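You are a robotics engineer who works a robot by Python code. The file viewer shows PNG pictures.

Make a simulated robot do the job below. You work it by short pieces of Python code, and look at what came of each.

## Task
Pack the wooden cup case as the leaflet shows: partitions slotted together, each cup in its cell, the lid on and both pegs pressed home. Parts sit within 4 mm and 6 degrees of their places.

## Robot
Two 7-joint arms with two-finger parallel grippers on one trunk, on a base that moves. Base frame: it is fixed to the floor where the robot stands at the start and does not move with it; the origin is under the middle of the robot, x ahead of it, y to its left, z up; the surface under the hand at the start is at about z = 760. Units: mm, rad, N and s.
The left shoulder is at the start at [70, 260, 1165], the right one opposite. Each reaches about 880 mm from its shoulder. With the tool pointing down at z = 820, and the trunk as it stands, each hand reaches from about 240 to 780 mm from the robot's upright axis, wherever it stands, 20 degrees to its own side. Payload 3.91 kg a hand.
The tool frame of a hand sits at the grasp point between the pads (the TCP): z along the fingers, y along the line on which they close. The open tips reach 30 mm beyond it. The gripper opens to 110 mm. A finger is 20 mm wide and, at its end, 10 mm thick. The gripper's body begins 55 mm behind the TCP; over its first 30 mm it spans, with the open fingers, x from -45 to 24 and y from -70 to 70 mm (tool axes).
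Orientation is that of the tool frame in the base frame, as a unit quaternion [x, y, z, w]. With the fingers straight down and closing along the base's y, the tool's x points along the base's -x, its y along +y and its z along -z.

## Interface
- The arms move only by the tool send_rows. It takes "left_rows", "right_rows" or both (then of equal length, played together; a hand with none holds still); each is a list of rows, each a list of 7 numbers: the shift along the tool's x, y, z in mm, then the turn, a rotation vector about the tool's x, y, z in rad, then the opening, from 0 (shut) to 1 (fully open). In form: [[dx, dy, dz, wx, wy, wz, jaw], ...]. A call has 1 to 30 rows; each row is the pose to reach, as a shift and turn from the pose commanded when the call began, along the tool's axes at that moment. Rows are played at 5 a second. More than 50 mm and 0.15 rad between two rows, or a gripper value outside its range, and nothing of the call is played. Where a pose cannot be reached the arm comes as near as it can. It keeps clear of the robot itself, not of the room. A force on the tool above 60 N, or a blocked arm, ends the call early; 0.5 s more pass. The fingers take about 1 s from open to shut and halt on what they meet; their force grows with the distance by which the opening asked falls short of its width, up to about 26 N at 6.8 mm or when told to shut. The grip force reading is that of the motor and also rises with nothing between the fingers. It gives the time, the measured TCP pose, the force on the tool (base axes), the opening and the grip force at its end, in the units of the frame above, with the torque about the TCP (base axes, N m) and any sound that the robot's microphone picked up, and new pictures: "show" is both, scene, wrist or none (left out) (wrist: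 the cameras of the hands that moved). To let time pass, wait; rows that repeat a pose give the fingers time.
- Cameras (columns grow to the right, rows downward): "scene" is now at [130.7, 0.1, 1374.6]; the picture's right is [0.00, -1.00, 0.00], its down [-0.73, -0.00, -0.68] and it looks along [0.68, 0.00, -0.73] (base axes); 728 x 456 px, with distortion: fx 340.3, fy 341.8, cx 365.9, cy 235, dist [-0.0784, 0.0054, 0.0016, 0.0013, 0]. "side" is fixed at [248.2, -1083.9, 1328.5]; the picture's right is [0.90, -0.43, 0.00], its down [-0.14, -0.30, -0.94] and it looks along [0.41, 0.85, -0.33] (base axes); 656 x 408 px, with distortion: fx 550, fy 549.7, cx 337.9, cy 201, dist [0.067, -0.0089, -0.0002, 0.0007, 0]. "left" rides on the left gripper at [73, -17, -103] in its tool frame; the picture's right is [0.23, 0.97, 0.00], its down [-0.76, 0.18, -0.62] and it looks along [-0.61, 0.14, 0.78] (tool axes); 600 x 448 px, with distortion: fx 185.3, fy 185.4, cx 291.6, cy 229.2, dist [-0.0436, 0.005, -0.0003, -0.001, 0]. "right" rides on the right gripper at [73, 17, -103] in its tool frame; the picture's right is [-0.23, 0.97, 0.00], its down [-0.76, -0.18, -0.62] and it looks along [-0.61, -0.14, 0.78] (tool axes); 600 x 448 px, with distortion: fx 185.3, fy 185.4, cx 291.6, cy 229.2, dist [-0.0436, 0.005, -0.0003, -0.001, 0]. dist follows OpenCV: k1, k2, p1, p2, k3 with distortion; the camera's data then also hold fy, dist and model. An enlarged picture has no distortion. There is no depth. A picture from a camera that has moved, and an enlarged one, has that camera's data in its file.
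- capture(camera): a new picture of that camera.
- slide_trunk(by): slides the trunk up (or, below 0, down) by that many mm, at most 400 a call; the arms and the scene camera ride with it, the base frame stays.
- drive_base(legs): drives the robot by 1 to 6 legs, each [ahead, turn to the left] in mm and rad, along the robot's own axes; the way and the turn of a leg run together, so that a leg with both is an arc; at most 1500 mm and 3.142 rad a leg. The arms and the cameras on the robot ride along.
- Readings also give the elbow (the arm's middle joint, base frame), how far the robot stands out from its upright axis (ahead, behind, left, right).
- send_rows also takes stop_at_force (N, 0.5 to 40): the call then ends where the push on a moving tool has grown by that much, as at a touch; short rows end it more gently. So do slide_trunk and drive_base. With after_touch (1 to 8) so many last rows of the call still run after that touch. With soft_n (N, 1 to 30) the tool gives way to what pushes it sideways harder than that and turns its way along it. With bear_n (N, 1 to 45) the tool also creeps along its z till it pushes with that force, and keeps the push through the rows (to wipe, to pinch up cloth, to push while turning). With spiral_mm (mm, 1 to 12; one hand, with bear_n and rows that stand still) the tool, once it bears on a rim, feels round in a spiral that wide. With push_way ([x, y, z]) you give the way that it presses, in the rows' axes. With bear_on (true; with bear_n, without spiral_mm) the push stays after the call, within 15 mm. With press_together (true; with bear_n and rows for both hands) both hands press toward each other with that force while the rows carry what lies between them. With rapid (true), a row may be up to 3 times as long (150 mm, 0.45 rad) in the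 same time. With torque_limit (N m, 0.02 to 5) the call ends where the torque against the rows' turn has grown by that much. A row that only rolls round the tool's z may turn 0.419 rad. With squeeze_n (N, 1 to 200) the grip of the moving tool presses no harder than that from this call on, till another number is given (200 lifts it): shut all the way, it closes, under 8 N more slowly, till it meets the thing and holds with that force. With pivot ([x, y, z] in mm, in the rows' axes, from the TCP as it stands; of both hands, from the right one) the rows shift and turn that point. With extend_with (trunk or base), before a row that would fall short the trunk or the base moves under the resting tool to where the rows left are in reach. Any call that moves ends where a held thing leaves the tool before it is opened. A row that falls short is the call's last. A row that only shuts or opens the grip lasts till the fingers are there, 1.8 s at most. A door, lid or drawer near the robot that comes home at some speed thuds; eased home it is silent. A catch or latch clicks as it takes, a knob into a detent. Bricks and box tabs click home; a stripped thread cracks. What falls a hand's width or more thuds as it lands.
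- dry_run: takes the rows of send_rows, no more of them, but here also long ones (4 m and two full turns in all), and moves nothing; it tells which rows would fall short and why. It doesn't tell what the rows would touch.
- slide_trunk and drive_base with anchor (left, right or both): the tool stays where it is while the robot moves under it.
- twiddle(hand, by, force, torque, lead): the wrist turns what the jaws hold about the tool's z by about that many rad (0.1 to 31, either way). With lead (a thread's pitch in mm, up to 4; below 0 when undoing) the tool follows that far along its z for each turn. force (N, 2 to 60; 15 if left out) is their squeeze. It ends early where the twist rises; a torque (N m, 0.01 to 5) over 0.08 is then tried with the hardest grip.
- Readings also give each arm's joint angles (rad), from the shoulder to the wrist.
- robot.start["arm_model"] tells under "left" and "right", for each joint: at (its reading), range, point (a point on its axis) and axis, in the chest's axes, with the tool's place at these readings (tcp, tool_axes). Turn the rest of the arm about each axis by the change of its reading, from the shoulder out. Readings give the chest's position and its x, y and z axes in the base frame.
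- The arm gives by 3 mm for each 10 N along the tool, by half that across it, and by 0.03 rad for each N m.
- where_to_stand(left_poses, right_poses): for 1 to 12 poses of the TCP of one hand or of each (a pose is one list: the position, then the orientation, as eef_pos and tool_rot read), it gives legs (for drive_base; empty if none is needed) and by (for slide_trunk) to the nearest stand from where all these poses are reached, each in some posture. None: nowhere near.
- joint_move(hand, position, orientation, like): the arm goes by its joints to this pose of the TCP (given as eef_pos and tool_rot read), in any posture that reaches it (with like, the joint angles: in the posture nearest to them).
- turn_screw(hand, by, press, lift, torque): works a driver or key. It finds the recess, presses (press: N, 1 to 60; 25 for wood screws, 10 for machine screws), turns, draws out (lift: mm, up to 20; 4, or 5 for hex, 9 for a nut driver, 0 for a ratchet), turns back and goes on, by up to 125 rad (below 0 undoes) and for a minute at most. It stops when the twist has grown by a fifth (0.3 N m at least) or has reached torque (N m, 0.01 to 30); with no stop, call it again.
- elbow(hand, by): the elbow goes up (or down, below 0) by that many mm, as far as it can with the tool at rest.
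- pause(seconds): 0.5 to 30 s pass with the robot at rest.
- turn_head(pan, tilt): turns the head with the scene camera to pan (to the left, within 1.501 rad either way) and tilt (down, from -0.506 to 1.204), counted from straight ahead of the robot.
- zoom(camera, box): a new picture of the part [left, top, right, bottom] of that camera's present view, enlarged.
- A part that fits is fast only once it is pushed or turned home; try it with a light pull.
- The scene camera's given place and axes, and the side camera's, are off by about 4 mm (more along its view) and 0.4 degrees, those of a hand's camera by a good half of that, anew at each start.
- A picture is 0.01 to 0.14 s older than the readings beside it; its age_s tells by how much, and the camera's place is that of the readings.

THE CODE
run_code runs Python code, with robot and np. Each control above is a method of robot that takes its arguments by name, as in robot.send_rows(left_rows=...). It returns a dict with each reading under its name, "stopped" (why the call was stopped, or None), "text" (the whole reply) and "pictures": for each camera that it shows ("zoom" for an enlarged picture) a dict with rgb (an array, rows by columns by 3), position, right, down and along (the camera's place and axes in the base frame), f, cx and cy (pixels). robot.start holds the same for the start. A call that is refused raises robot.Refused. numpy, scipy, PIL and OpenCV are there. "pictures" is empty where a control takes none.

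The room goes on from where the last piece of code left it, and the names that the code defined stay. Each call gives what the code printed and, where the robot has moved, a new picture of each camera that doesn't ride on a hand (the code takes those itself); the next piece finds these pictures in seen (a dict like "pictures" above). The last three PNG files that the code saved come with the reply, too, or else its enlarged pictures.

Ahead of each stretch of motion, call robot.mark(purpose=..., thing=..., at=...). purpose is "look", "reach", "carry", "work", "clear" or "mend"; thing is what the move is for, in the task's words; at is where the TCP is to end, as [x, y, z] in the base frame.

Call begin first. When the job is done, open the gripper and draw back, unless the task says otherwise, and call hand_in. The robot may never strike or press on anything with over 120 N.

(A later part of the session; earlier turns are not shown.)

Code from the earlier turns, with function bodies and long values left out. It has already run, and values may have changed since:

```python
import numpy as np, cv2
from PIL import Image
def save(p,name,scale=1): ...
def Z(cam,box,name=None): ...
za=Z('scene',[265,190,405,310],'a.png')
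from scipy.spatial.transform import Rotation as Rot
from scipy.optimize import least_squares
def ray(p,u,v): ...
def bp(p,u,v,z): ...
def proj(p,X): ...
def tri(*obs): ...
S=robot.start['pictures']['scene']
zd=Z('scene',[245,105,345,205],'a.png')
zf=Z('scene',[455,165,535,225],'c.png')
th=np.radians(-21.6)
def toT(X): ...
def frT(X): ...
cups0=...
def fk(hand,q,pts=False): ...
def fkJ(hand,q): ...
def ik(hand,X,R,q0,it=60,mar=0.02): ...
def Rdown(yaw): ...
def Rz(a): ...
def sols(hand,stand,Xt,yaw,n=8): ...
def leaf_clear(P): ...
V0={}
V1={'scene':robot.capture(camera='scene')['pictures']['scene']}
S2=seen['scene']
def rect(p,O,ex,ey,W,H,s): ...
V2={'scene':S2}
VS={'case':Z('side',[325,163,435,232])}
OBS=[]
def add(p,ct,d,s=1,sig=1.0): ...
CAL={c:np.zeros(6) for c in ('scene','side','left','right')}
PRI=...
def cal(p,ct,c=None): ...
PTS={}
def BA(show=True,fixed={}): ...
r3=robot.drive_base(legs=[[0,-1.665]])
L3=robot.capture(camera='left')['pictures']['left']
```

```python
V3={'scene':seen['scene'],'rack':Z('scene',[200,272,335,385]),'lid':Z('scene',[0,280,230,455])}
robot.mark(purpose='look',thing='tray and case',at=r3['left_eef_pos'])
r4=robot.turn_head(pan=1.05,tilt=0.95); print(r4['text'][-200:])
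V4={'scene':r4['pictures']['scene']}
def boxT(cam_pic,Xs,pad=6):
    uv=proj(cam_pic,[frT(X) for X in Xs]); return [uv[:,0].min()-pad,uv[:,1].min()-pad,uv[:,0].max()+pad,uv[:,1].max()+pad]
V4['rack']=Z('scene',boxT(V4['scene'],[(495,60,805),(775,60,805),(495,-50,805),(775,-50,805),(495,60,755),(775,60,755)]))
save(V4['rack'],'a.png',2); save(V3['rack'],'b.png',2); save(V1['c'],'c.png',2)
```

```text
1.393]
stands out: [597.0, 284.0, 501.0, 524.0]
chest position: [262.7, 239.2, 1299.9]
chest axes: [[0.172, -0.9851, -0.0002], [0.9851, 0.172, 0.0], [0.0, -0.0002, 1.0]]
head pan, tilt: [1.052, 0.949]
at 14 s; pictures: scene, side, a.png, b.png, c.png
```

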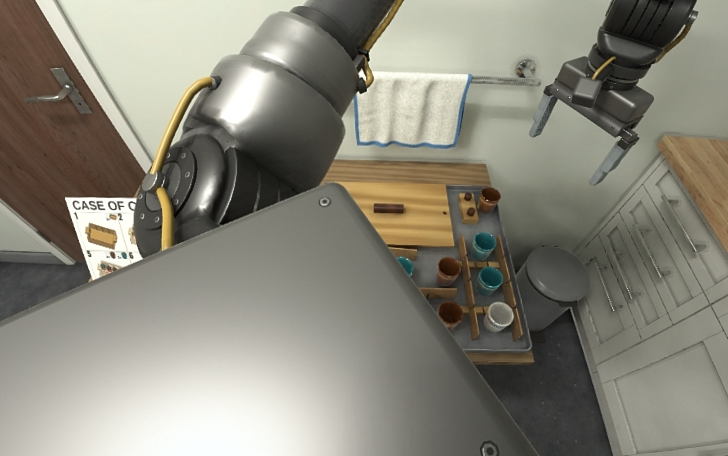

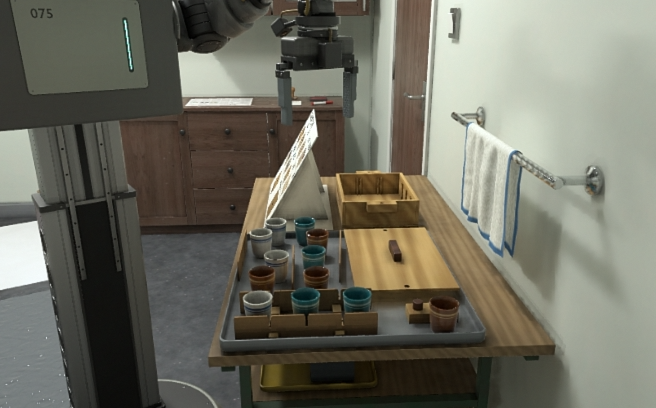

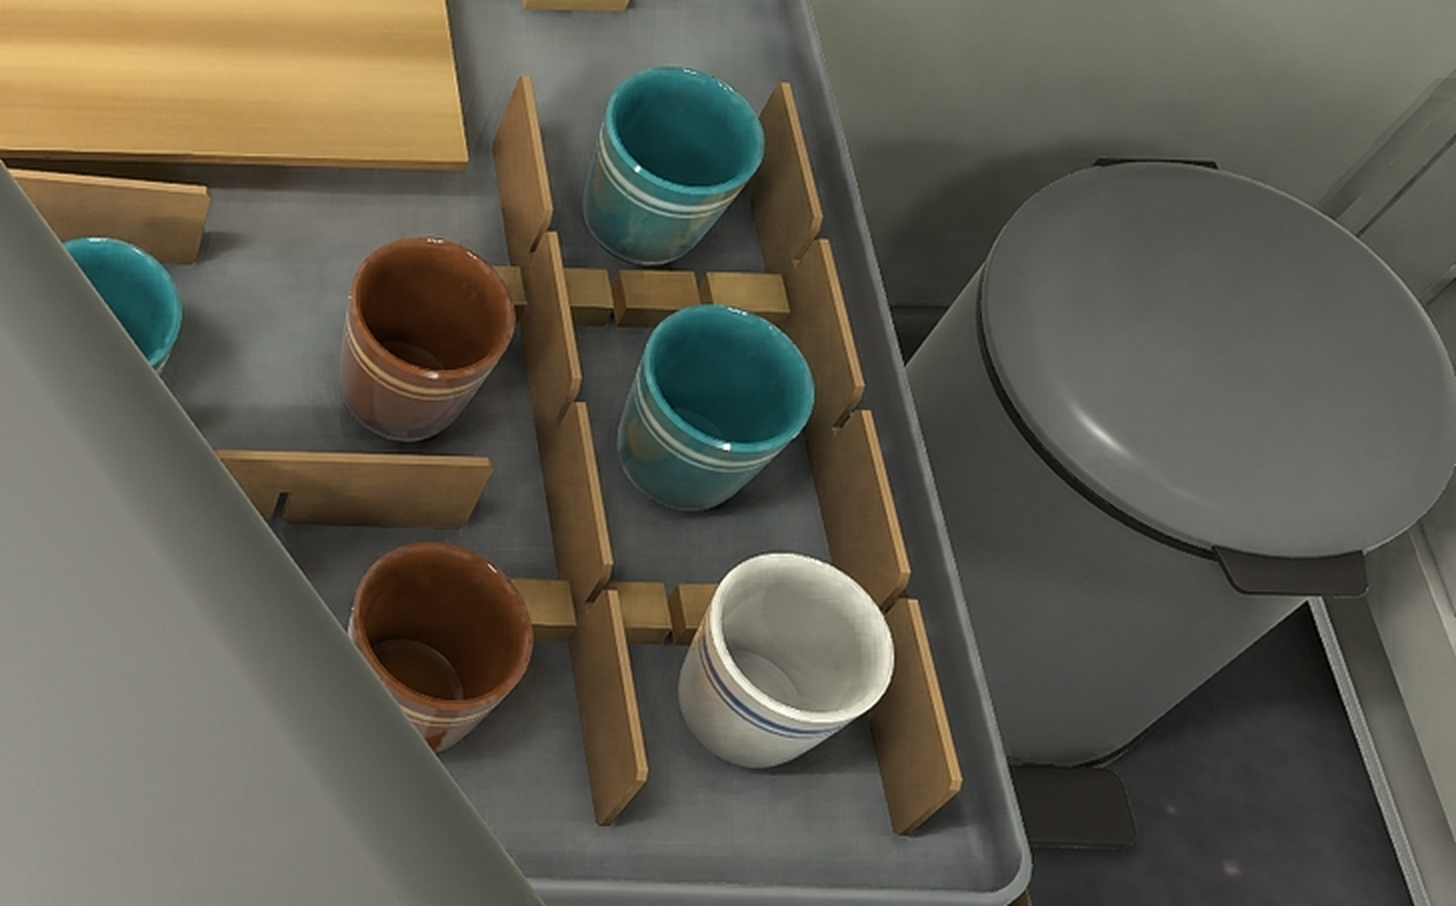

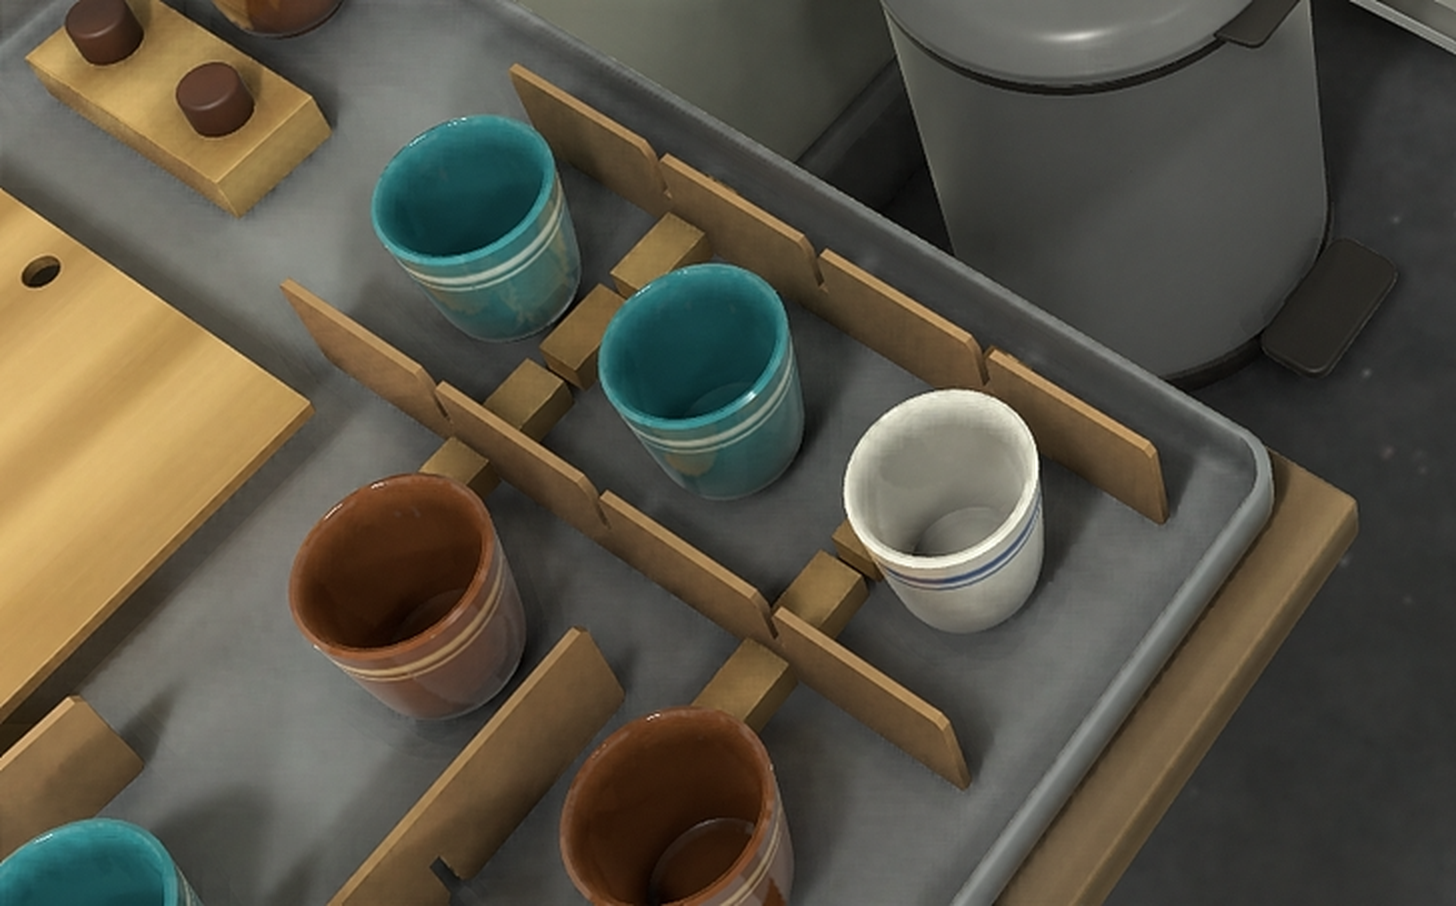

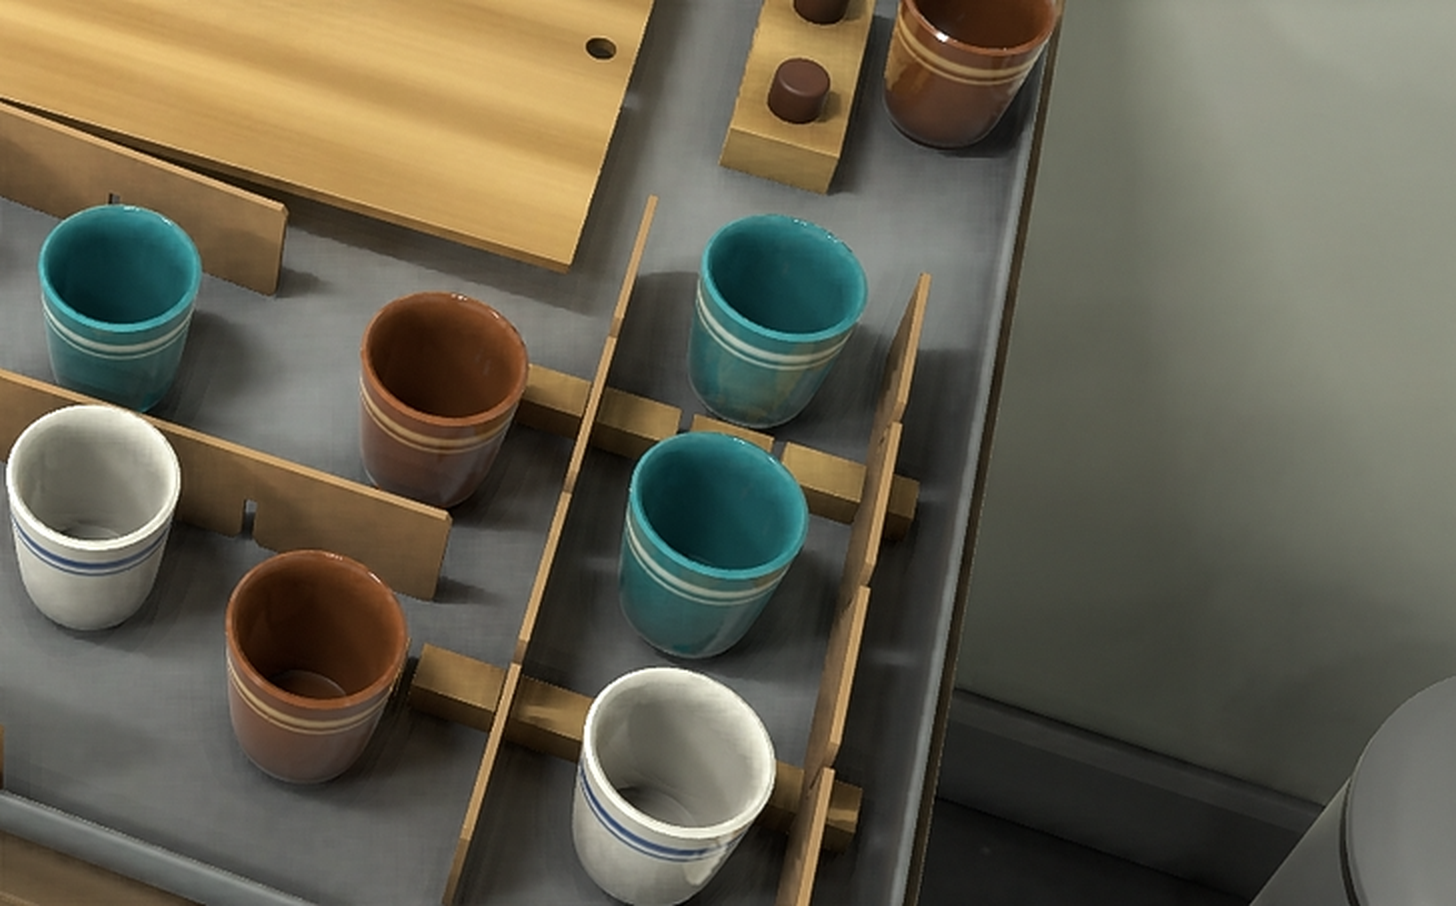

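```python
add(V4['rack'],'scene',dict(Af=(526,77),An=(643,768),Bf=(786,84),Bn=(957,782),lFR=(469,161)),2)
add(V3['rack'],'scene',dict(Af=(286,282),An=(941,713),Bf=(516,67),Bn=(1149,441),lFR=(315,405),lidR=(41,272)),2)
add(V1['c'],'scene',dict(Af=(653,197),Bf=(926,275),lidR=(600,48)),2)
add(V0['da'],'side',dict(Bn=(108,256),An=(137,119)))
add(V0['db'],'side',dict(Bf=(503,231),Af=(469,98)))
BA()
from PIL import ImageDraw
def zoomAt(cam,X,full=None,mag=6):
    full=full or robot.capture(camera=cam)['pictures'][cam]
    h,w=full['rgb'].shape[:2]; u,v=proj(cal(full,cam),X)[0]
    bw,bh=w/mag/2,h/mag/2
    u=np.clip(u,bw,w-bw-1);v=np.clip(v,bh,h-bh-1)
    return Z(cam,[u-bw,v-bh,u+bw,v+bh])
SHEET={}
def sheet(cam,pts,name='a.png',half=40,s=4,cols=4,mag=6):
    # crops centred on the predicted point; the grid is in px of the sheet tile
    full=robot.capture(camera=cam)['pictures'][cam]; tiles=[]; SHEET.clear()
    for n,X in pts.items():
        p=zoomAt(cam,X,full,mag); u,v=proj(cal(p,cam),X)[0]; u0,v0=int(round(u))-half,int(round(v))-half
        im=Image.fromarray(np.asarray(p['rgb']).astype(np.uint8)).crop((u0,v0,u0+2*half,v0+2*half)).resize((2*half*s,2*half*s),Image.BICUBIC)
        d=ImageDraw.Draw(im); cx_,cy_=(u-u0+.5)*s-.5,(v-v0+.5)*s-.5
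        for a,b in [(1,0),(-1,0),(0,1),(0,-1)]: d.line([cx_+a*14,cy_+b*14,cx_+a*30,cy_+b*30],fill=(255,0,255),width=1)
        d.text((4,4),n,fill=(255,255,0)); i=len(tiles); tiles.append(im)
        SHEET[n]=(p,cam,u0,v0,(i%cols)*2*half*s,(i//cols)*2*half*s,s)
    W=2*half*s; out=Image.new('RGB',(W*min(cols,len(tiles)),W*((len(tiles)+cols-1)//cols)))
    for i,t in enumerate(tiles): out.paste(t,((i%cols)*W,(i//cols)*W))
    out.save(name); return dict(SHEET)
def clicks(sh,d,sig=1.0,store=True):
    o={}
    for n,(x,y) in d.items():
        p,cam,u0,v0,ox,oy,s=sh[n]; u=u0+(x-ox+.5)/s-.5; v=v0+(y-oy+.5)/s-.5
        if store: OBS.append((n,p,cam,u,v,sig))
        o[n]=(p,cam,u,v)
    return o
sh3=sheet('left',{n:PTS[n] for n in ['Af','An','Bf','Bn','lidL','lidR','lFR','lBR']})
```

```text
scene [-3.6  1.9 -5.8] [-0.04, 0.15, -0.12] sd [1.2 2.  2.2]
side [-1.5 -0.5 -0.6] [0.09, -0.19, -0.16] sd [2.4 2.3 2.4]
left [-0.  0.  0.] [0.0, 0.0, 0.0] sd [2. 2. 3.]
right [-0.  0. -0.] [-0.0, 0.0, 0.0] sd [2. 2. 3.]
Af [756.4  52.3 810.8] sd [0.6 0.9 2.7]
An [501.2  51.2 811.7] sd [0.6 0.7 2.5]
BL [944.9 778.1 836.3] sd [1.8 1.  3.8]
BR [944.9 499.7 836.4] sd [1.1 1.1 3.3]
Bf [756.3 -40.9 811.1] sd [0.7 0.9 2.7]
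Bn [501.1 -41.6 811.7] sd [0.7 0.8 2.5]
FR [732.3 499.1 836.6] sd [1.  1.  3.1]
fBL [935.8 768.3 767.7] sd [1.7 1.1 3.9]
hL [838.4 791.3 837. ] sd [1.8 1.  3.7]
hR [838.7 486.  837. ] sd [1.  0.9 3.2]
iBL [935.2 769.2 836.3] sd [1.8 1.  3.8]
iBR [936.  508.  836.5] sd [1.1 1.1 3.4]
lBL [941.8 404.3 794.6] sd [1.  1.1 3.3]
lBR [941.7  72.7 794.6] sd [0.8 1.1 3. ]
lFL [728.9 403.7 794.5] sd [0.9 0.9 3. ]
lFR [729.4  72.4 794.7] sd [1.2 1.1 3.1]
lidL [835.2 391.  794.8] sd [0.8 1.  3.1]
lidR [835.8  85.7 794.7] sd [0.7 0.9 2.8]
lugLB [878.2 804.2 836.6] sd [1.8 1.  3.8]
lugRB [878.6 473.2 837. ] sd [1.  1.  3.2]
lugRF [799.5 473.2 836.7] sd [1.  0.9 3.1]
rms 0.4952875394629774 big []
at 14 s; pictures: a.png
```

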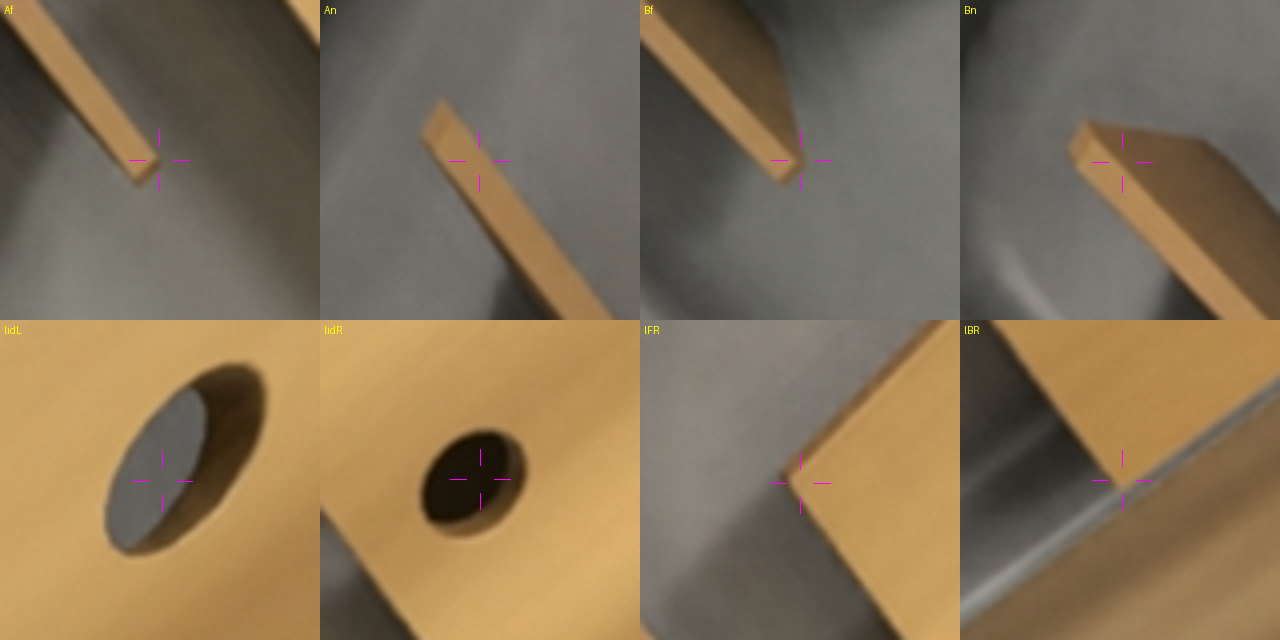

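```python
from scipy.sparse import lil_matrix
STA={}
def skey(p,ct): return (ct,)+tuple(np.round(p['position'],1))+tuple(np.round(p['along'],3))
_cal0=cal
def cal(p,ct,c=None,s=None):
    c=CAL[ct] if c is None else c
    s=STA.get(skey(p,ct),np.zeros(6)) if s is None else s
    return _cal0(p,ct,c+s)
SPR={'scene':[.4,.4,.4,.0007,.0007,.0007],'side':[.01]*3+[1e-5]*3,'left':[.4,.4,.4,.0012,.0012,.0012],'right':[.4,.4,.4,.0012,.0012,.0012]}
def BA(show=True,only=None):
    names=sorted({o[0] for o in OBS if len({skey(x[1],x[2]) for x in OBS if x[0]==o[0]})>1})
    obs=[o for o in OBS if o[0] in names]
    X0=[PTS[n] if n in PTS else tri(*[(cal(o[1],o[2]),o[3],o[4]) for o in obs if o[0]==n])[0] for n in names]
    cts=list(CAL); sk=sorted({skey(o[1],o[2]) for o in obs}); ns=len(sk); o0=24+6*ns
    # precompute normalised rays
    ci=np.array([cts.index(o[2]) for o in obs]); si=np.array([sk.index(skey(o[1],o[2])) for o in obs]); pi=np.array([names.index(o[0]) for o in obs])
    Bs=[];xy=[];w=[];pos=[]
    for o in obs:
        p=o[1];B=np.array([p['right'],p['down'],p['along']],float).T;U,_,Vt=np.linalg.svd(B);B=U@Vt
        q=dict(p);q['right'],q['down'],q['along']=B.T
        d=B.T@ray(q,o[3],o[4])[1]; Bs.append(B);xy.append(d[:2]/d[2]);w.append(p['f']/o[5]);pos.append(p['position'])
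    Bs=np.array(Bs);xy=np.array(xy);w=np.array(w);pos=np.array(pos,float)
    pri=np.r_[np.concatenate([PRI[c] for c in cts]),np.concatenate([SPR[k[0]] for k in sk])]
    def res(x):
        c=x[:24].reshape(4,6)[ci]+x[24:o0].reshape(-1,6)[si]; P=x[o0:].reshape(-1,3)[pi]
        L=np.einsum('nji,nj->ni',Bs,P-pos)-c[:,:3]; L=Rot.from_rotvec(-c[:,3:]).apply(L)
        e=(L[:,:2]/L[:,2:]-xy)*w[:,None]
        e=np.sign(e)*np.sqrt(2*4*(np.sqrt(1+e*e/4)-1))
        return np.r_[e.ravel(),x[:o0]/pri]
    x0=np.r_[np.concatenate([CAL[c] for c in cts]),np.concatenate([STA.get(k,np.zeros(6)) for k in sk]),np.ravel(X0)]
    sc=np.r_[pri,np.ones(3*len(names))]
    sol=least_squares(lambda y:res(y*sc),x0/sc,method='lm',diff_step=None); x=sol.x*sc
    CAL.update(dict(zip(cts,x[:24].reshape(4,6)))); STA.update(dict(zip(sk,x[24:o0].reshape(-1,6)))); PTS.update(dict(zip(names,x[o0:].reshape(-1,3))))
    sd=np.sqrt(np.diag(np.linalg.inv(sol.jac.T@sol.jac)))*sc
    if show:
        for i,c in enumerate(cts[:3]): print(c,CAL[c][:3],np.degrees(CAL[c][3:]).round(2).tolist(),'sd',sd[6*i:6*i+3])
        for i,n in enumerate(names):
            if only is None or n in only: print(n,toT(PTS[n]),'sd',sd[o0+3*i:o0+3+3*i])
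        e=sol.fun[:2*len(obs)].reshape(-1,2); print('rms',np.sqrt(np.mean(e**2)).round(2),'big',[(o[0],o[2],ee) for o,ee in zip(obs,e) if np.abs(ee).max()>2])
clicks(sh3,dict(Af=(143,167),An=(444,134),Bf=(787,168),Bn=(1089,152),lidL=(186,459),lidR=(474,484),lFR=(790,480),lBR=(1123,489)))
BA()
pf=Z('side',[270,55,365,135],'a.png')
pf2=Z('left',[150,160,250,245],'b.png'); pf3=Z('left',[325,190,425,280],'c.png')
```

```text
scene [-2.4  1.1 -7.2] [-0.01, 0.11, -0.07] sd [1.3 1.8 1.7]
side [-0.9 -0.8 -2.3] [0.15, -0.21, -0.13] sd [2.3 2.2 2.8]
left [ 1.3 -0.4  2.2] [0.02, 0.02, 0.02] sd [1.3 1.6 1.8]
Af [756.3  51.5 812.7] sd [1.2 1.2 2.2]
An [500.9  50.8 813.6] sd [0.9 0.9 2.1]
BL [944.6 777.1 839. ] sd [2.6 1.9 3.1]
BR [944.8 499.  838.7] sd [1.9 1.5 2.7]
Bf [756.3 -41.5 812.7] sd [1.2 1.3 2.2]
Bn [501.  -42.1 813.3] sd [1.  1.  2.1]
FR [732.1 498.3 839. ] sd [1.7 1.4 2.6]
fBL [935.5 767.3 770.5] sd [2.6 1.9 3.3]
hL [838.1 790.2 839.9] sd [2.4 1.9 3.1]
hR [838.5 485.3 839.3] sd [1.7 1.4 2.6]
iBL [935.  768.2 839. ] sd [2.5 1.8 3.1]
iBR [935.8 507.3 838.8] sd [1.9 1.5 2.7]
lBL [941.7 403.7 796.8] sd [1.8 1.5 2.7]
lBR [941.9  72.4 796.3] sd [1.5 1.5 2.4]
lFL [728.8 403.  796.7] sd [1.5 1.3 2.5]
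lFR [729.3  72.  796.5] sd [1.2 1.2 2.3]
lidL [835.1 390.4 796.9] sd [1.6 1.3 2.6]
lidR [835.8  85.3 796.4] sd [1.3 1.3 2.3]
lugLB [877.9 803.1 839.5] sd [2.6 1.9 3.2]
lugRB [878.4 472.5 839.3] sd [1.8 1.4 2.6]
lugRF [799.3 472.5 839. ] sd [1.6 1.3 2.6]
rms 0.44 big []
at 14 s; pictures: a.png, b.png, c.png
```

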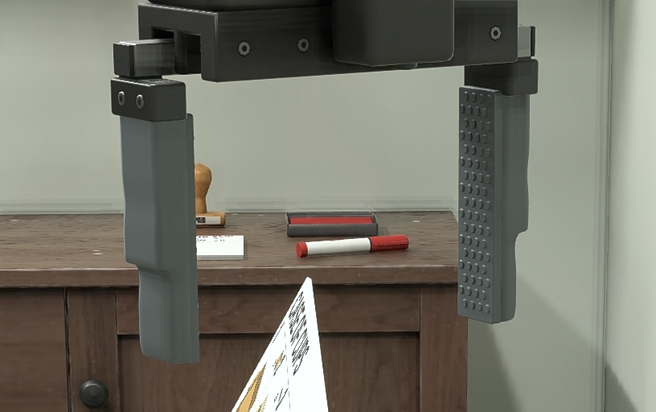

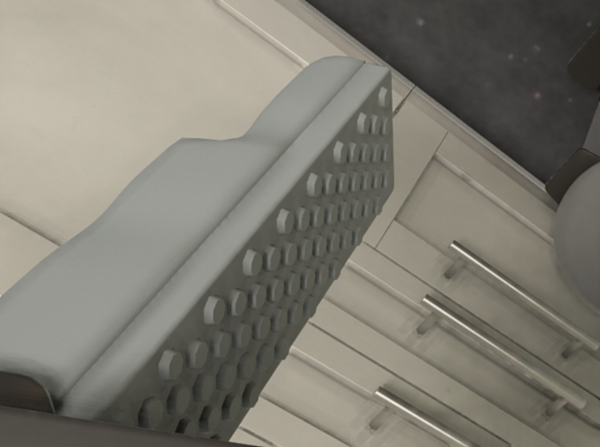

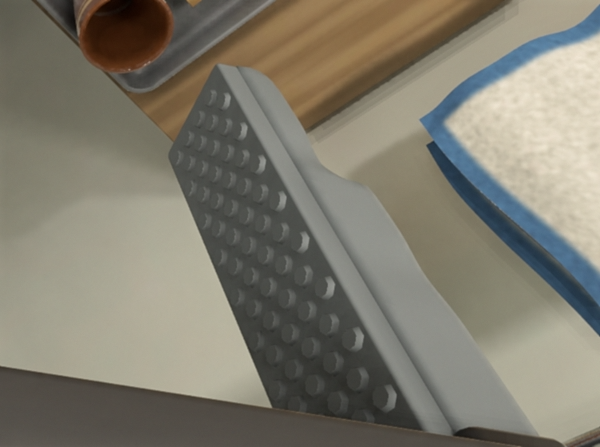

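```python
NOM=dict(pos=np.array([73,-17,-103.]))
def toolpose(r): return np.array(r['left_eef_pos'],float),Rot.from_quat(r['left_tool_rot']).as_matrix()
Xt,Rt=toolpose(r4)
print('cam in tool',Rt.T@(pf2['position']-Xt),(Rt.T@np.array([pf2['right'],pf2['down'],pf2['along']]).T).T.round(4).tolist())
def bptool(p,u,v,z,r,c=None):
    Xt,Rt=toolpose(r); o,d=ray(_cal0(p,'left',c),u,v); o=Rt.T@(o-Xt); d=Rt.T@d; return o+d*(z-o[2])/d[2]
for c in (np.zeros(6),CAL['left']):
    print([bptool(p,u,v,30,r4,c) for p,u,v in [(pf2,390,68),(pf2,394,188),(pf3,219,66),(pf3,168,156)]])
from scipy.ndimage import map_coordinates, gaussian_filter
from scipy.optimize import minimize
_G={}
def smooth(p,s=0.8):
    k=(id(p),s)
    if k not in _G: _G[k]=(p,gaussian_filter(np.asarray(p['rgb']).astype(np.float32)**0.5,(s,s,0)))
    return _G[k][1]
def samp(p,uv):
    im=smooth(p); return np.stack([map_coordinates(im[...,c],[uv[:,1],uv[:,0]],order=1,mode='nearest') for c in range(3)],1)
ang=np.linspace(0,2*np.pi,90,endpoint=False); CS=np.stack([np.cos(ang),np.sin(ang),0*ang],1)
def ringscore(p,q,C,r):
    a=samp(p,proj(q,C+CS*(r-.35)));b=samp(p,proj(q,C+CS*(r+.35)))
    return np.mean(np.minimum(np.linalg.norm(a-b,axis=1),2.0))
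def sees(p,q,C,r=32):
    if (C-q['position'])@q['along']<10: return False
    uv=proj(q,C+CS*r);h,w=p['rgb'].shape[:2]; return uv.min()>2 and uv[:,0].max()<w-3 and uv[:,1].max()<h-3
VIEWS=[(V4['rack'],'scene'),(V3['rack'],'scene'),(V1['c'],'scene'),(V0['sc'],'scene'),(V0['da'],'side'),(V0['db'],'side')]
C0=tri((cal(V4['rack'],'scene'),801/2,638/2),(cal(V3['rack'],'scene'),942/2,480/2),(cal(V0['da'],'side'),232,152))[0]; print(toT(C0))
vs=[(p,cal(p,c)) for p,c in VIEWS if sees(p,cal(p,c),C0)]
print(len(vs))
for r_ in np.arange(24,32,0.5): print(r_,round(sum(ringscore(p,q,C0,r_) for p,q in vs),2),end='; ')
f=lambda x:-sum(ringscore(p,q,x[:3],x[3])+ringscore(p,q,x[:3],x[4]) for p,q in vs)
o=minimize(f,np.r_[C0,26,29],method='Nelder-Mead',options=dict(initial_simplex=np.r_[C0,26,29]+np.vstack([np.zeros(5),np.eye(5)*0.7]),xatol=.02,fatol=1e-3))
print(toT(o.x[:3]),o.x[3:],o.fun)
```

```text
cam in tool [  72.3  -17.9 -102.4] [[0.2291, 0.9734, 0.0005], [-0.7598, 0.1792, -0.6249], [-0.6083, 0.1428, 0.7807]]
[array([  9.2, -60.3,  30. ]), array([-10.4, -60.1,  30. ]), array([ 9.2, 54.8, 30. ]), array([-10.4,  54.4,  30. ])]
[array([  9.5, -58.1,  30. ]), array([ -9.8, -57.9,  30. ]), array([ 9.5, 55.3, 30. ]), array([-9.8, 54.8, 30. ])]
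[538.5   1.5 826.2]
5
24.0 5.76; 24.5 3.98; 25.0 2.71; 25.5 3.63; 26.0 5.29; 26.5 6.86; 27.0 7.88; 27.5 7.52; 28.0 6.38; 28.5 5.04; 29.0 3.88; 29.5 3.02; 30.0 2.86; 30.5 2.58; 31.0 2.66; 31.5 2.48; [539.    1.  826.8] [27.1 27.1] -19.942550659179688
at 14 s; pictures: none, as the robot has not moved
```

```python
VIEWS=[(V4['rack'],'scene'),(V3['rack'],'scene'),(V3['lid'],'scene')]+[(V1[k],'scene') for k in 'abcde']+[(V2[k],'scene') for k in ('lid','peg','c1','c2','c3')]+[(V0[k],'scene') for k in ('sa','sb','sc')]+[(V0[k],'side') for k in ('da','db','dc','dd')]+[(za,'scene')]
def fitcup(C0,views,zfix=None,rng_=6):
    vs=[(p,cal(p,c)) for p,c in views]; vs=[(p,q) for p,q in vs if sees(p,q,C0,29)]
    sc=lambda C:sum(ringscore(p,q,C,24.1)+ringscore(p,q,C,27.1) for p,q in vs)
    g=np.arange(-rng_,rng_+.1,1.0); best=max(((sc(C0+[a,b,0]),a,b) for a in g for b in g)); C=C0+[best[1],best[2],0]
    n=2 if zfix else 3
    o=minimize(lambda x:-sc(C+np.r_[x,np.zeros(3-n)]),np.zeros(n),method='Nelder-Mead',options=dict(initial_simplex=np.vstack([np.zeros(n),np.eye(n)*0.6]),xatol=.03,fatol=1e-3))
    return C+np.r_[o.x,np.zeros(3-n)],-o.fun/len(vs),len(vs)
CUP={}
for k,q in cups0.items():
    C0=bp(cal(S,'scene'),*q,826.8); C,s_,n=fitcup(C0,VIEWS); CUP[k]=C; print(k,toT(C),round(s_,2),n)
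def overlay(p,ct,name,curves,s=2):
    im=Image.fromarray(np.asarray(p['rgb']).astype(np.uint8)); im=im.resize((im.width*s,im.height*s),Image.BICUBIC); d=ImageDraw.Draw(im); q=cal(p,ct)
    for c in curves:
        c=np.atleast_2d(c)
        if ((c-q['position'])@q['along']).min()<5: continue
        uv=(proj(q,c)+.5)*s-.5
        if len(uv)==1: d.ellipse([uv[0,0]-2,uv[0,1]-2,uv[0,0]+2,uv[0,1]+2],outline=(255,0,255))
        else: d.line([tuple(x) for x in uv],fill=(255,0,255),width=1)
    im.save(name)
circ=lambda C,r:np.vstack([C+CS*r,C+CS[:1]*r])
overlay(V2['c1'],'scene','a.png',[circ(C,27.1) for C in CUP.values()])
overlay(V1['a'],'scene','b.png',[circ(C,27.1) for C in CUP.values()])
overlay(V1['b'],'scene','c.png',[circ(C,27.1) for C in CUP.values()])
```

```text
t1 [628.1 392.1 827.5] 2.73 6
w1 [555.1 391.1 827.3] 2.97 5
w2 [522.5 322.2 827.4] 3.18 5
b1 [658.6 310.1 827.2] 2.45 10
t2 [646.8 210.1 827.1] 2.93 10
w3 [565.5 190.  826.9] 2.76 8
b2 [650.5 100.  827. ] 2.62 10
b3 [539.2 109.5 826.8] 2.73 7
w4 [539.    1.2 826.8] 3.19 5
t3 [627.6   6.9 826.7] 3.07 6
t4 [725.    4.1 826.6] 2.47 7
b4 [880.  -39.3 826.6] 2.7 3
at 14 s; pictures: a.png, b.png, c.png
```

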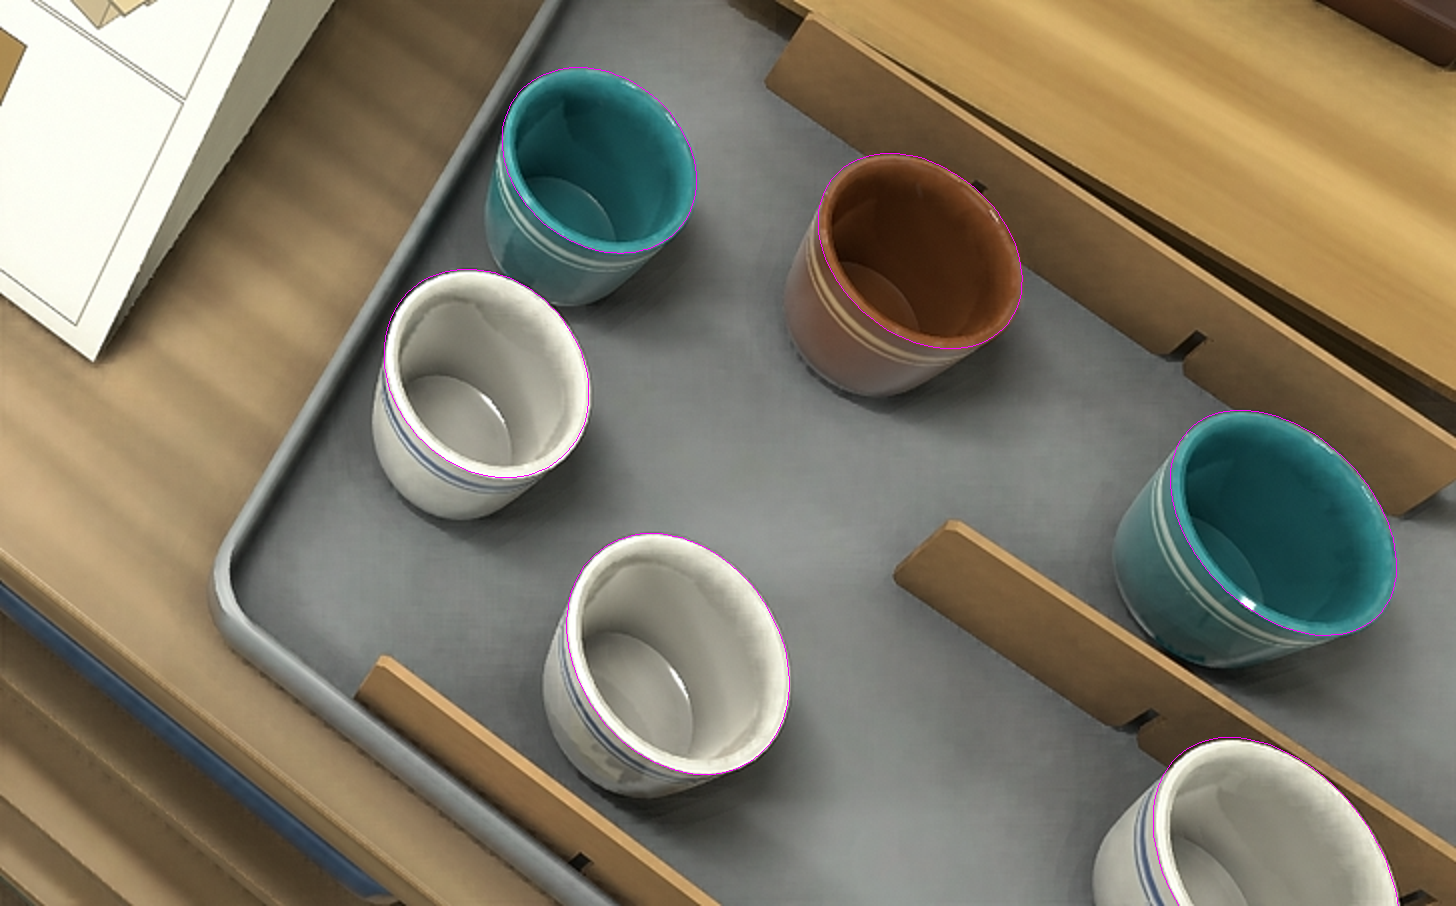

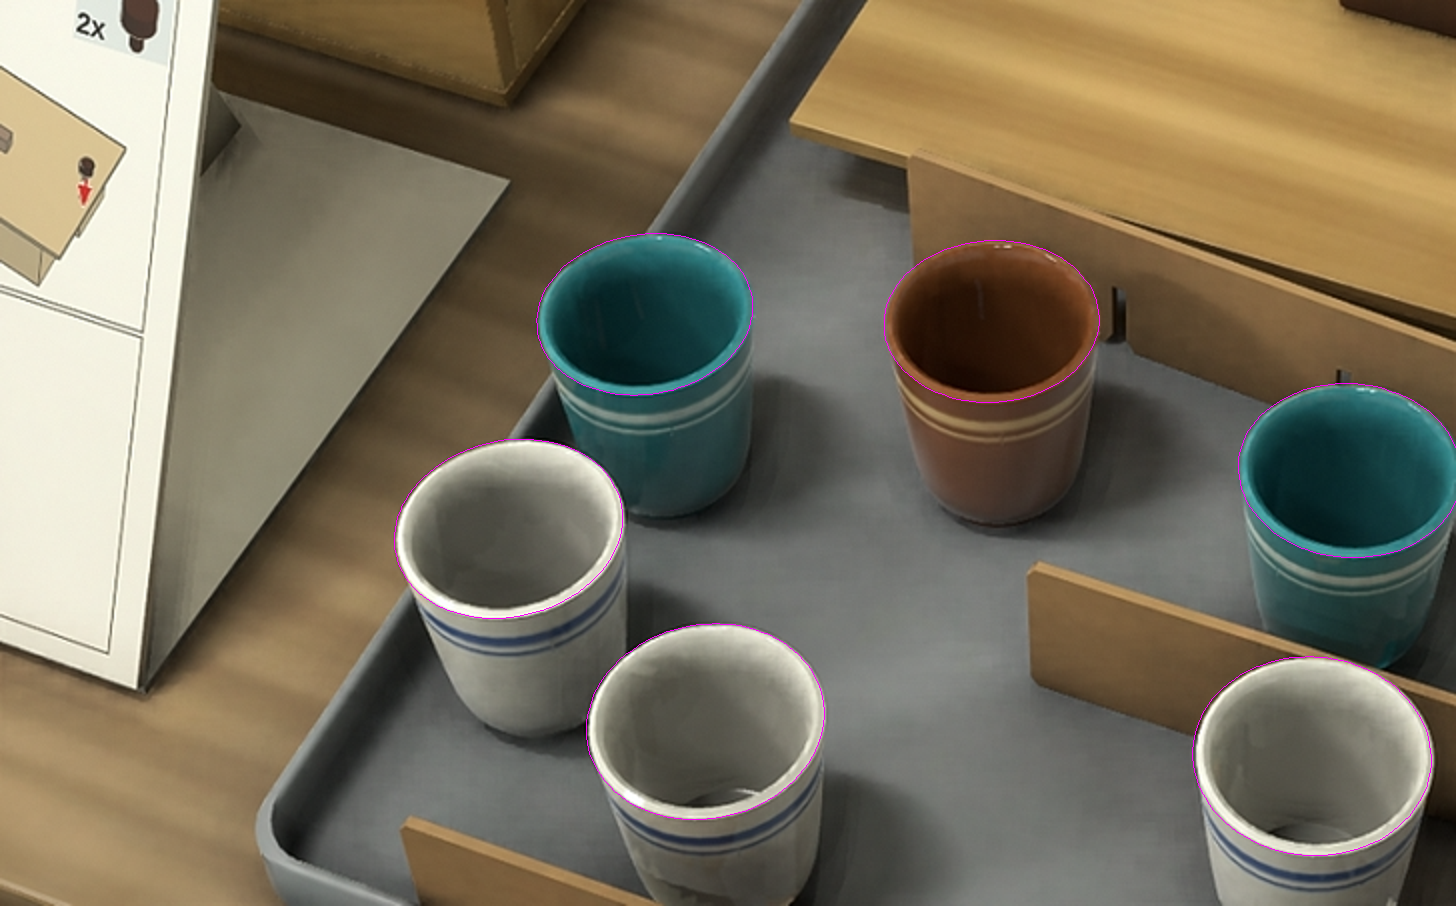

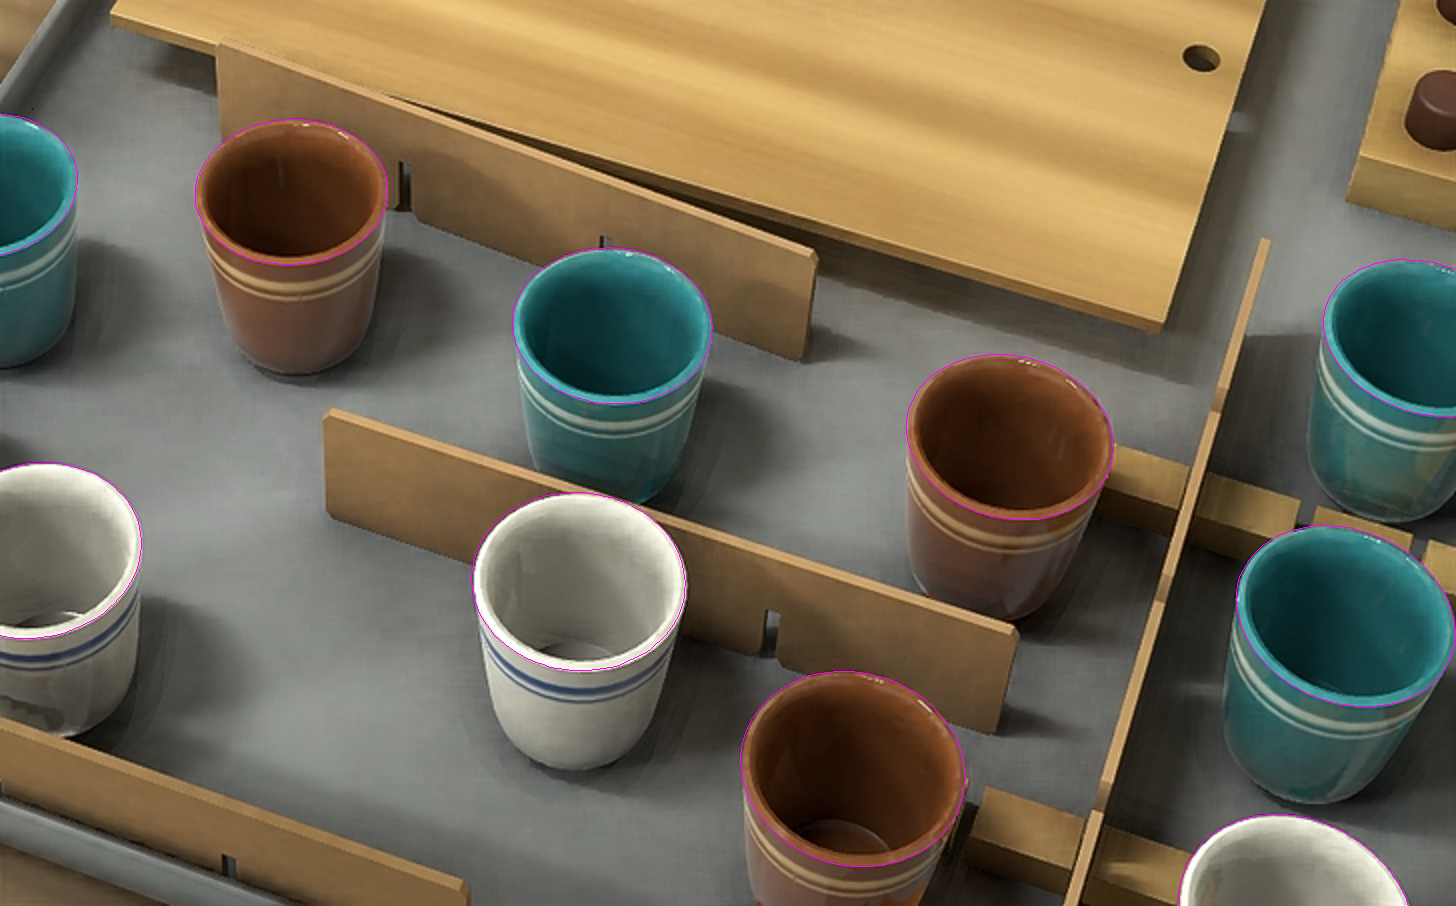

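```python
add(V2['c1'],'scene',dict(P2l=(810,17),P1l=(953,524),P0l=(385,659)),2)
add(V1['a'],'scene',dict(P2l=(919,151),P1l=(1039,566),P0l=(411,820)),2)
add(V1['b'],'scene',dict(P2r=(812,250),P1r=(1013,625),P0r=(463,881)),2)
add(V2['lid'],'scene',dict(P2r=(809,762)),2)
add(V4['rack'],'scene',dict(P2r=(206,187),P1r=(489,460)),2)
add(V3['rack'],'scene',dict(P2r=(77,698),P1r=(580,630)),2)
add(za,'scene',dict(P0r=(489,353),P0l=(181,255),P1l=(432,161)))
BA(only=['P0l','P0r','P1l','P1r','P2l','P2r','Af','An'])
LAST=r4; HIST=[r4]
def RT(yaw_deg): return Rdown(np.radians(yaw_deg)+th)
def state(r=None):
    r=r or LAST; X,R=toolpose(r); xT=toT(R[:,0]); zT=toT(R[:,2])
    return toT(X),np.degrees(np.arctan2(xT[1],xT[0])),np.degrees(zT[:2])
def rep(r=None):
    r=r or LAST; X,y,t=state(r)
    print(f"t={r['clock']} T={X} yaw={y:.2f} tilt={t.round(2).tolist()} w={r['left_gripper_width']} ff={r['left_finger_force']} F={toT(r['left_force'])} M={toT(r['left_ft_torque']).round(2).tolist()} q={r['left_joint angles']} elb={toT(r['left_elbow'])} chest={toT(r['chest position'])} stop={r['stopped']}")
    ex=[l for l in r['text'].split('\n') if not any(l.startswith(k) for k in ('clock','left_','right_','trunk travel','robot x','stands out','chest','head pan'))]
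    if ex: print('   ',' | '.join(ex))
JAW=[1.0]
def plan(wps,step=42,astep=0.135,blend=50,ease=(2,3),r0=None,jaw0=None):
    # wps: (u,v,z,yaw_deg,jaw[,tilt_u,tilt_v]) in the table frame; yaw is unwrapped from the present one
    X,y,t=state(r0); w0=wps[0][3]; y=y+360*np.round((w0-y)/360)
    W=[np.r_[X,y,JAW[0] if jaw0 is None else jaw0,t]]+[np.r_[w,np.zeros(7-len(w))].astype(float) for w in wps]
    P=[W[0]]
    for i in range(1,len(W)-1):
        a,b,c=W[i-1],W[i],W[i+1]; la,lc=np.linalg.norm((b-a)[:3])+1e-6,np.linalg.norm((c-b)[:3])+1e-6
        bl=blend[i-1] if hasattr(blend,'__len__') else blend
        p0=b+(a-b)*min(.5,bl/la); p2=b+(c-b)*min(.5,bl/lc)
        P+=[(1-s)**2*p0+2*s*(1-s)*b+s*s*p2 for s in np.linspace(0,1,15)]
    P.append(W[-1]); P=np.array(P); d=np.diff(P,axis=0)
    c=np.maximum.reduce([np.linalg.norm(d[:,:3],axis=1)/step,np.radians(np.linalg.norm(d[:,[3,5,6]],axis=1))/astep,np.abs(d[:,4])/0.25,np.full(len(d),1e-6)]); s=np.r_[0,np.cumsum(c)]
    n=1
    while True:
        k=np.arange(n)+1; v=np.minimum(1,np.minimum(k/(ease[0]+1),(n+1-k)/(ease[1]+1)))
        if v.sum()>=s[-1]: break
        n+=1
    ss=np.cumsum(v)/v.sum()*s[-1]
    return np.stack([np.interp(ss,s,P[:,j]) for j in range(7)],1)
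def poseof(p):
    R=RT(p[3])
    if len(p)>5: R=Rot.from_rotvec(frT(np.radians([p[6],-p[5],0]))).as_matrix()@R
    return frT(p[:3]),R
def rowsof(P,r0=None):
    X0,R0=toolpose(r0 or LAST); rows=[]
    for p in P:
        X,R=poseof(p); rows.append([*(R0.T@(X-X0)),*Rot.from_matrix(R0.T@R).as_rotvec(),float(np.clip(p[4],0,1))])
    return [[round(float(x),4) for x in r] for r in rows]
def send(rows,**kw):
    global LAST
    LAST=robot.send_rows(left_rows=rows,**kw); HIST.append(LAST); JAW[0]=rows[-1][6]; return LAST
def go(wps,dry=False,hold=0,quiet=False,step=42,astep=0.135,blend=50,ease=(2,3),**kw):
    P=plan(wps,step,astep,blend,ease); P=np.vstack([P]+[P[-1:]]*hold)
    if dry:
        idx=np.unique(np.linspace(0,len(P)-1,min(30,len(P))).round().astype(int)); t=robot.dry_run(left_rows=rowsof(P[idx]))['text']; print(len(P),'rows:',t); return t
    k=int(np.ceil(len(P)/30))
    for part in np.array_split(P,k):
        r=send(rowsof(part),**kw)
        if r['stopped']: break
    if not quiet or r['stopped']: rep()
    return r
rep()
go([(678,51.3,905,0,0.2)],dry=True)
go([(678,51.3,905,0,0.2),(678,51.3,821,0,0),(678,51.3,900,0,0),(800,200,920,60,0),(860,450,920,90,0),(871,689,915,90,0),(871,689,822,90,0)],dry=True)
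```

```text
scene [-2.3  1.  -7.5] [-0.03, 0.07, -0.1] sd [1.2 1.8 1.6]
side [-0.2 -0.7 -1.6] [0.17, -0.27, -0.15] sd [2.2 2.2 2.8]
left [ 1.4 -0.7  2.2] [0.03, 0.05, -0.01] sd [1.3 1.5 1.8]
Af [756.1  52.  812.7] sd [1.2 1.2 2.2]
An [500.8  51.1 813.6] sd [0.9 0.9 2.1]
P0l [481.7 379.  810.6] sd [1.  0.9 2.4]
P0r [480.2 188.4 816.6] sd [4.2 0.9 7. ]
P1l [602.6 274.5 810.3] sd [1.2 1.  2.4]
P1r [600.8  85.  814.8] sd [1.4 1.2 2.9]
P2l [719.1 359.6 809.8] sd [1.8 1.2 2.9]
P2r [704.2 170.2 812.1] sd [1.4 1.2 2.7]
rms 0.5 big []
t=14.5 T=[ 657.8  -11.9 1189.3] yaw=121.42 tilt=[-0.07, 0.15] w=109.7 ff=0.1 F=[ 0.6 -0.6  0.5] M=[-0.04, 0.02, 0.0] q=[2.087, 0.524, -1.915, 1.655, -1.464, 0.435, 2.648] elb=[ 712.4  224.8 1460.7] chest=[ 156.2  319.1 1299.9] stop=None
19 rows: every row is in reach
42 rows: every row is in reach
at 14 s; pictures: scene, side
```

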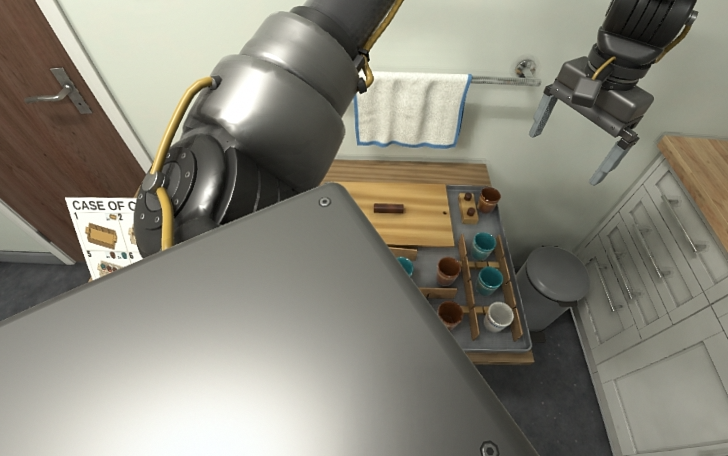

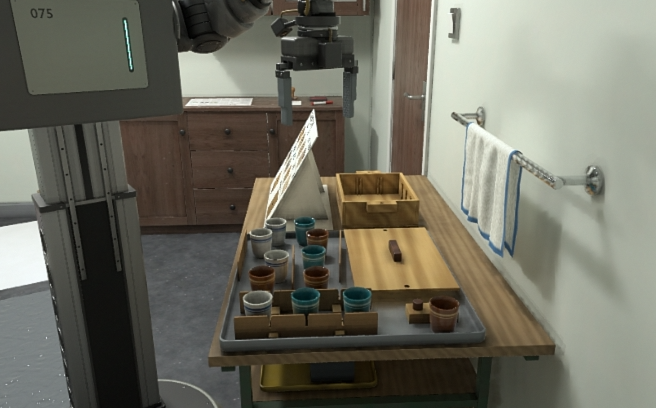

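```python
robot.mark(purpose='reach',thing='first long partition',at=frT([678,51.6,821]).tolist())
go([(678,51.6,880,0,0.15)])
L5=robot.capture(camera='left')['pictures']['left']; save(L5,'b.png',2)
sh=sheet('left',{n:PTS[n] for n in ['Af','Bf','lFR','P1r','P2r','Bn','P2l','lFL']})
```

```text
t=19.1 T=[677.7  51.  880.1] yaw=0.28 tilt=[0.18, 0.27] w=17.3 ff=0.1 F=[ 0.8 -0.3 -0.4] M=[-0.02, 0.02, 0.02] q=[1.56, 0.627, -2.164, 1.686, -0.977, -0.073, 0.492] elb=[ 750.3  225.1 1279.8] chest=[ 156.3  320.4 1300.6] stop=None
    left joints allow a turn about the tool's z of: [3.491, -2.618]
at 19 s; pictures: scene, side, b.png, a.png
```

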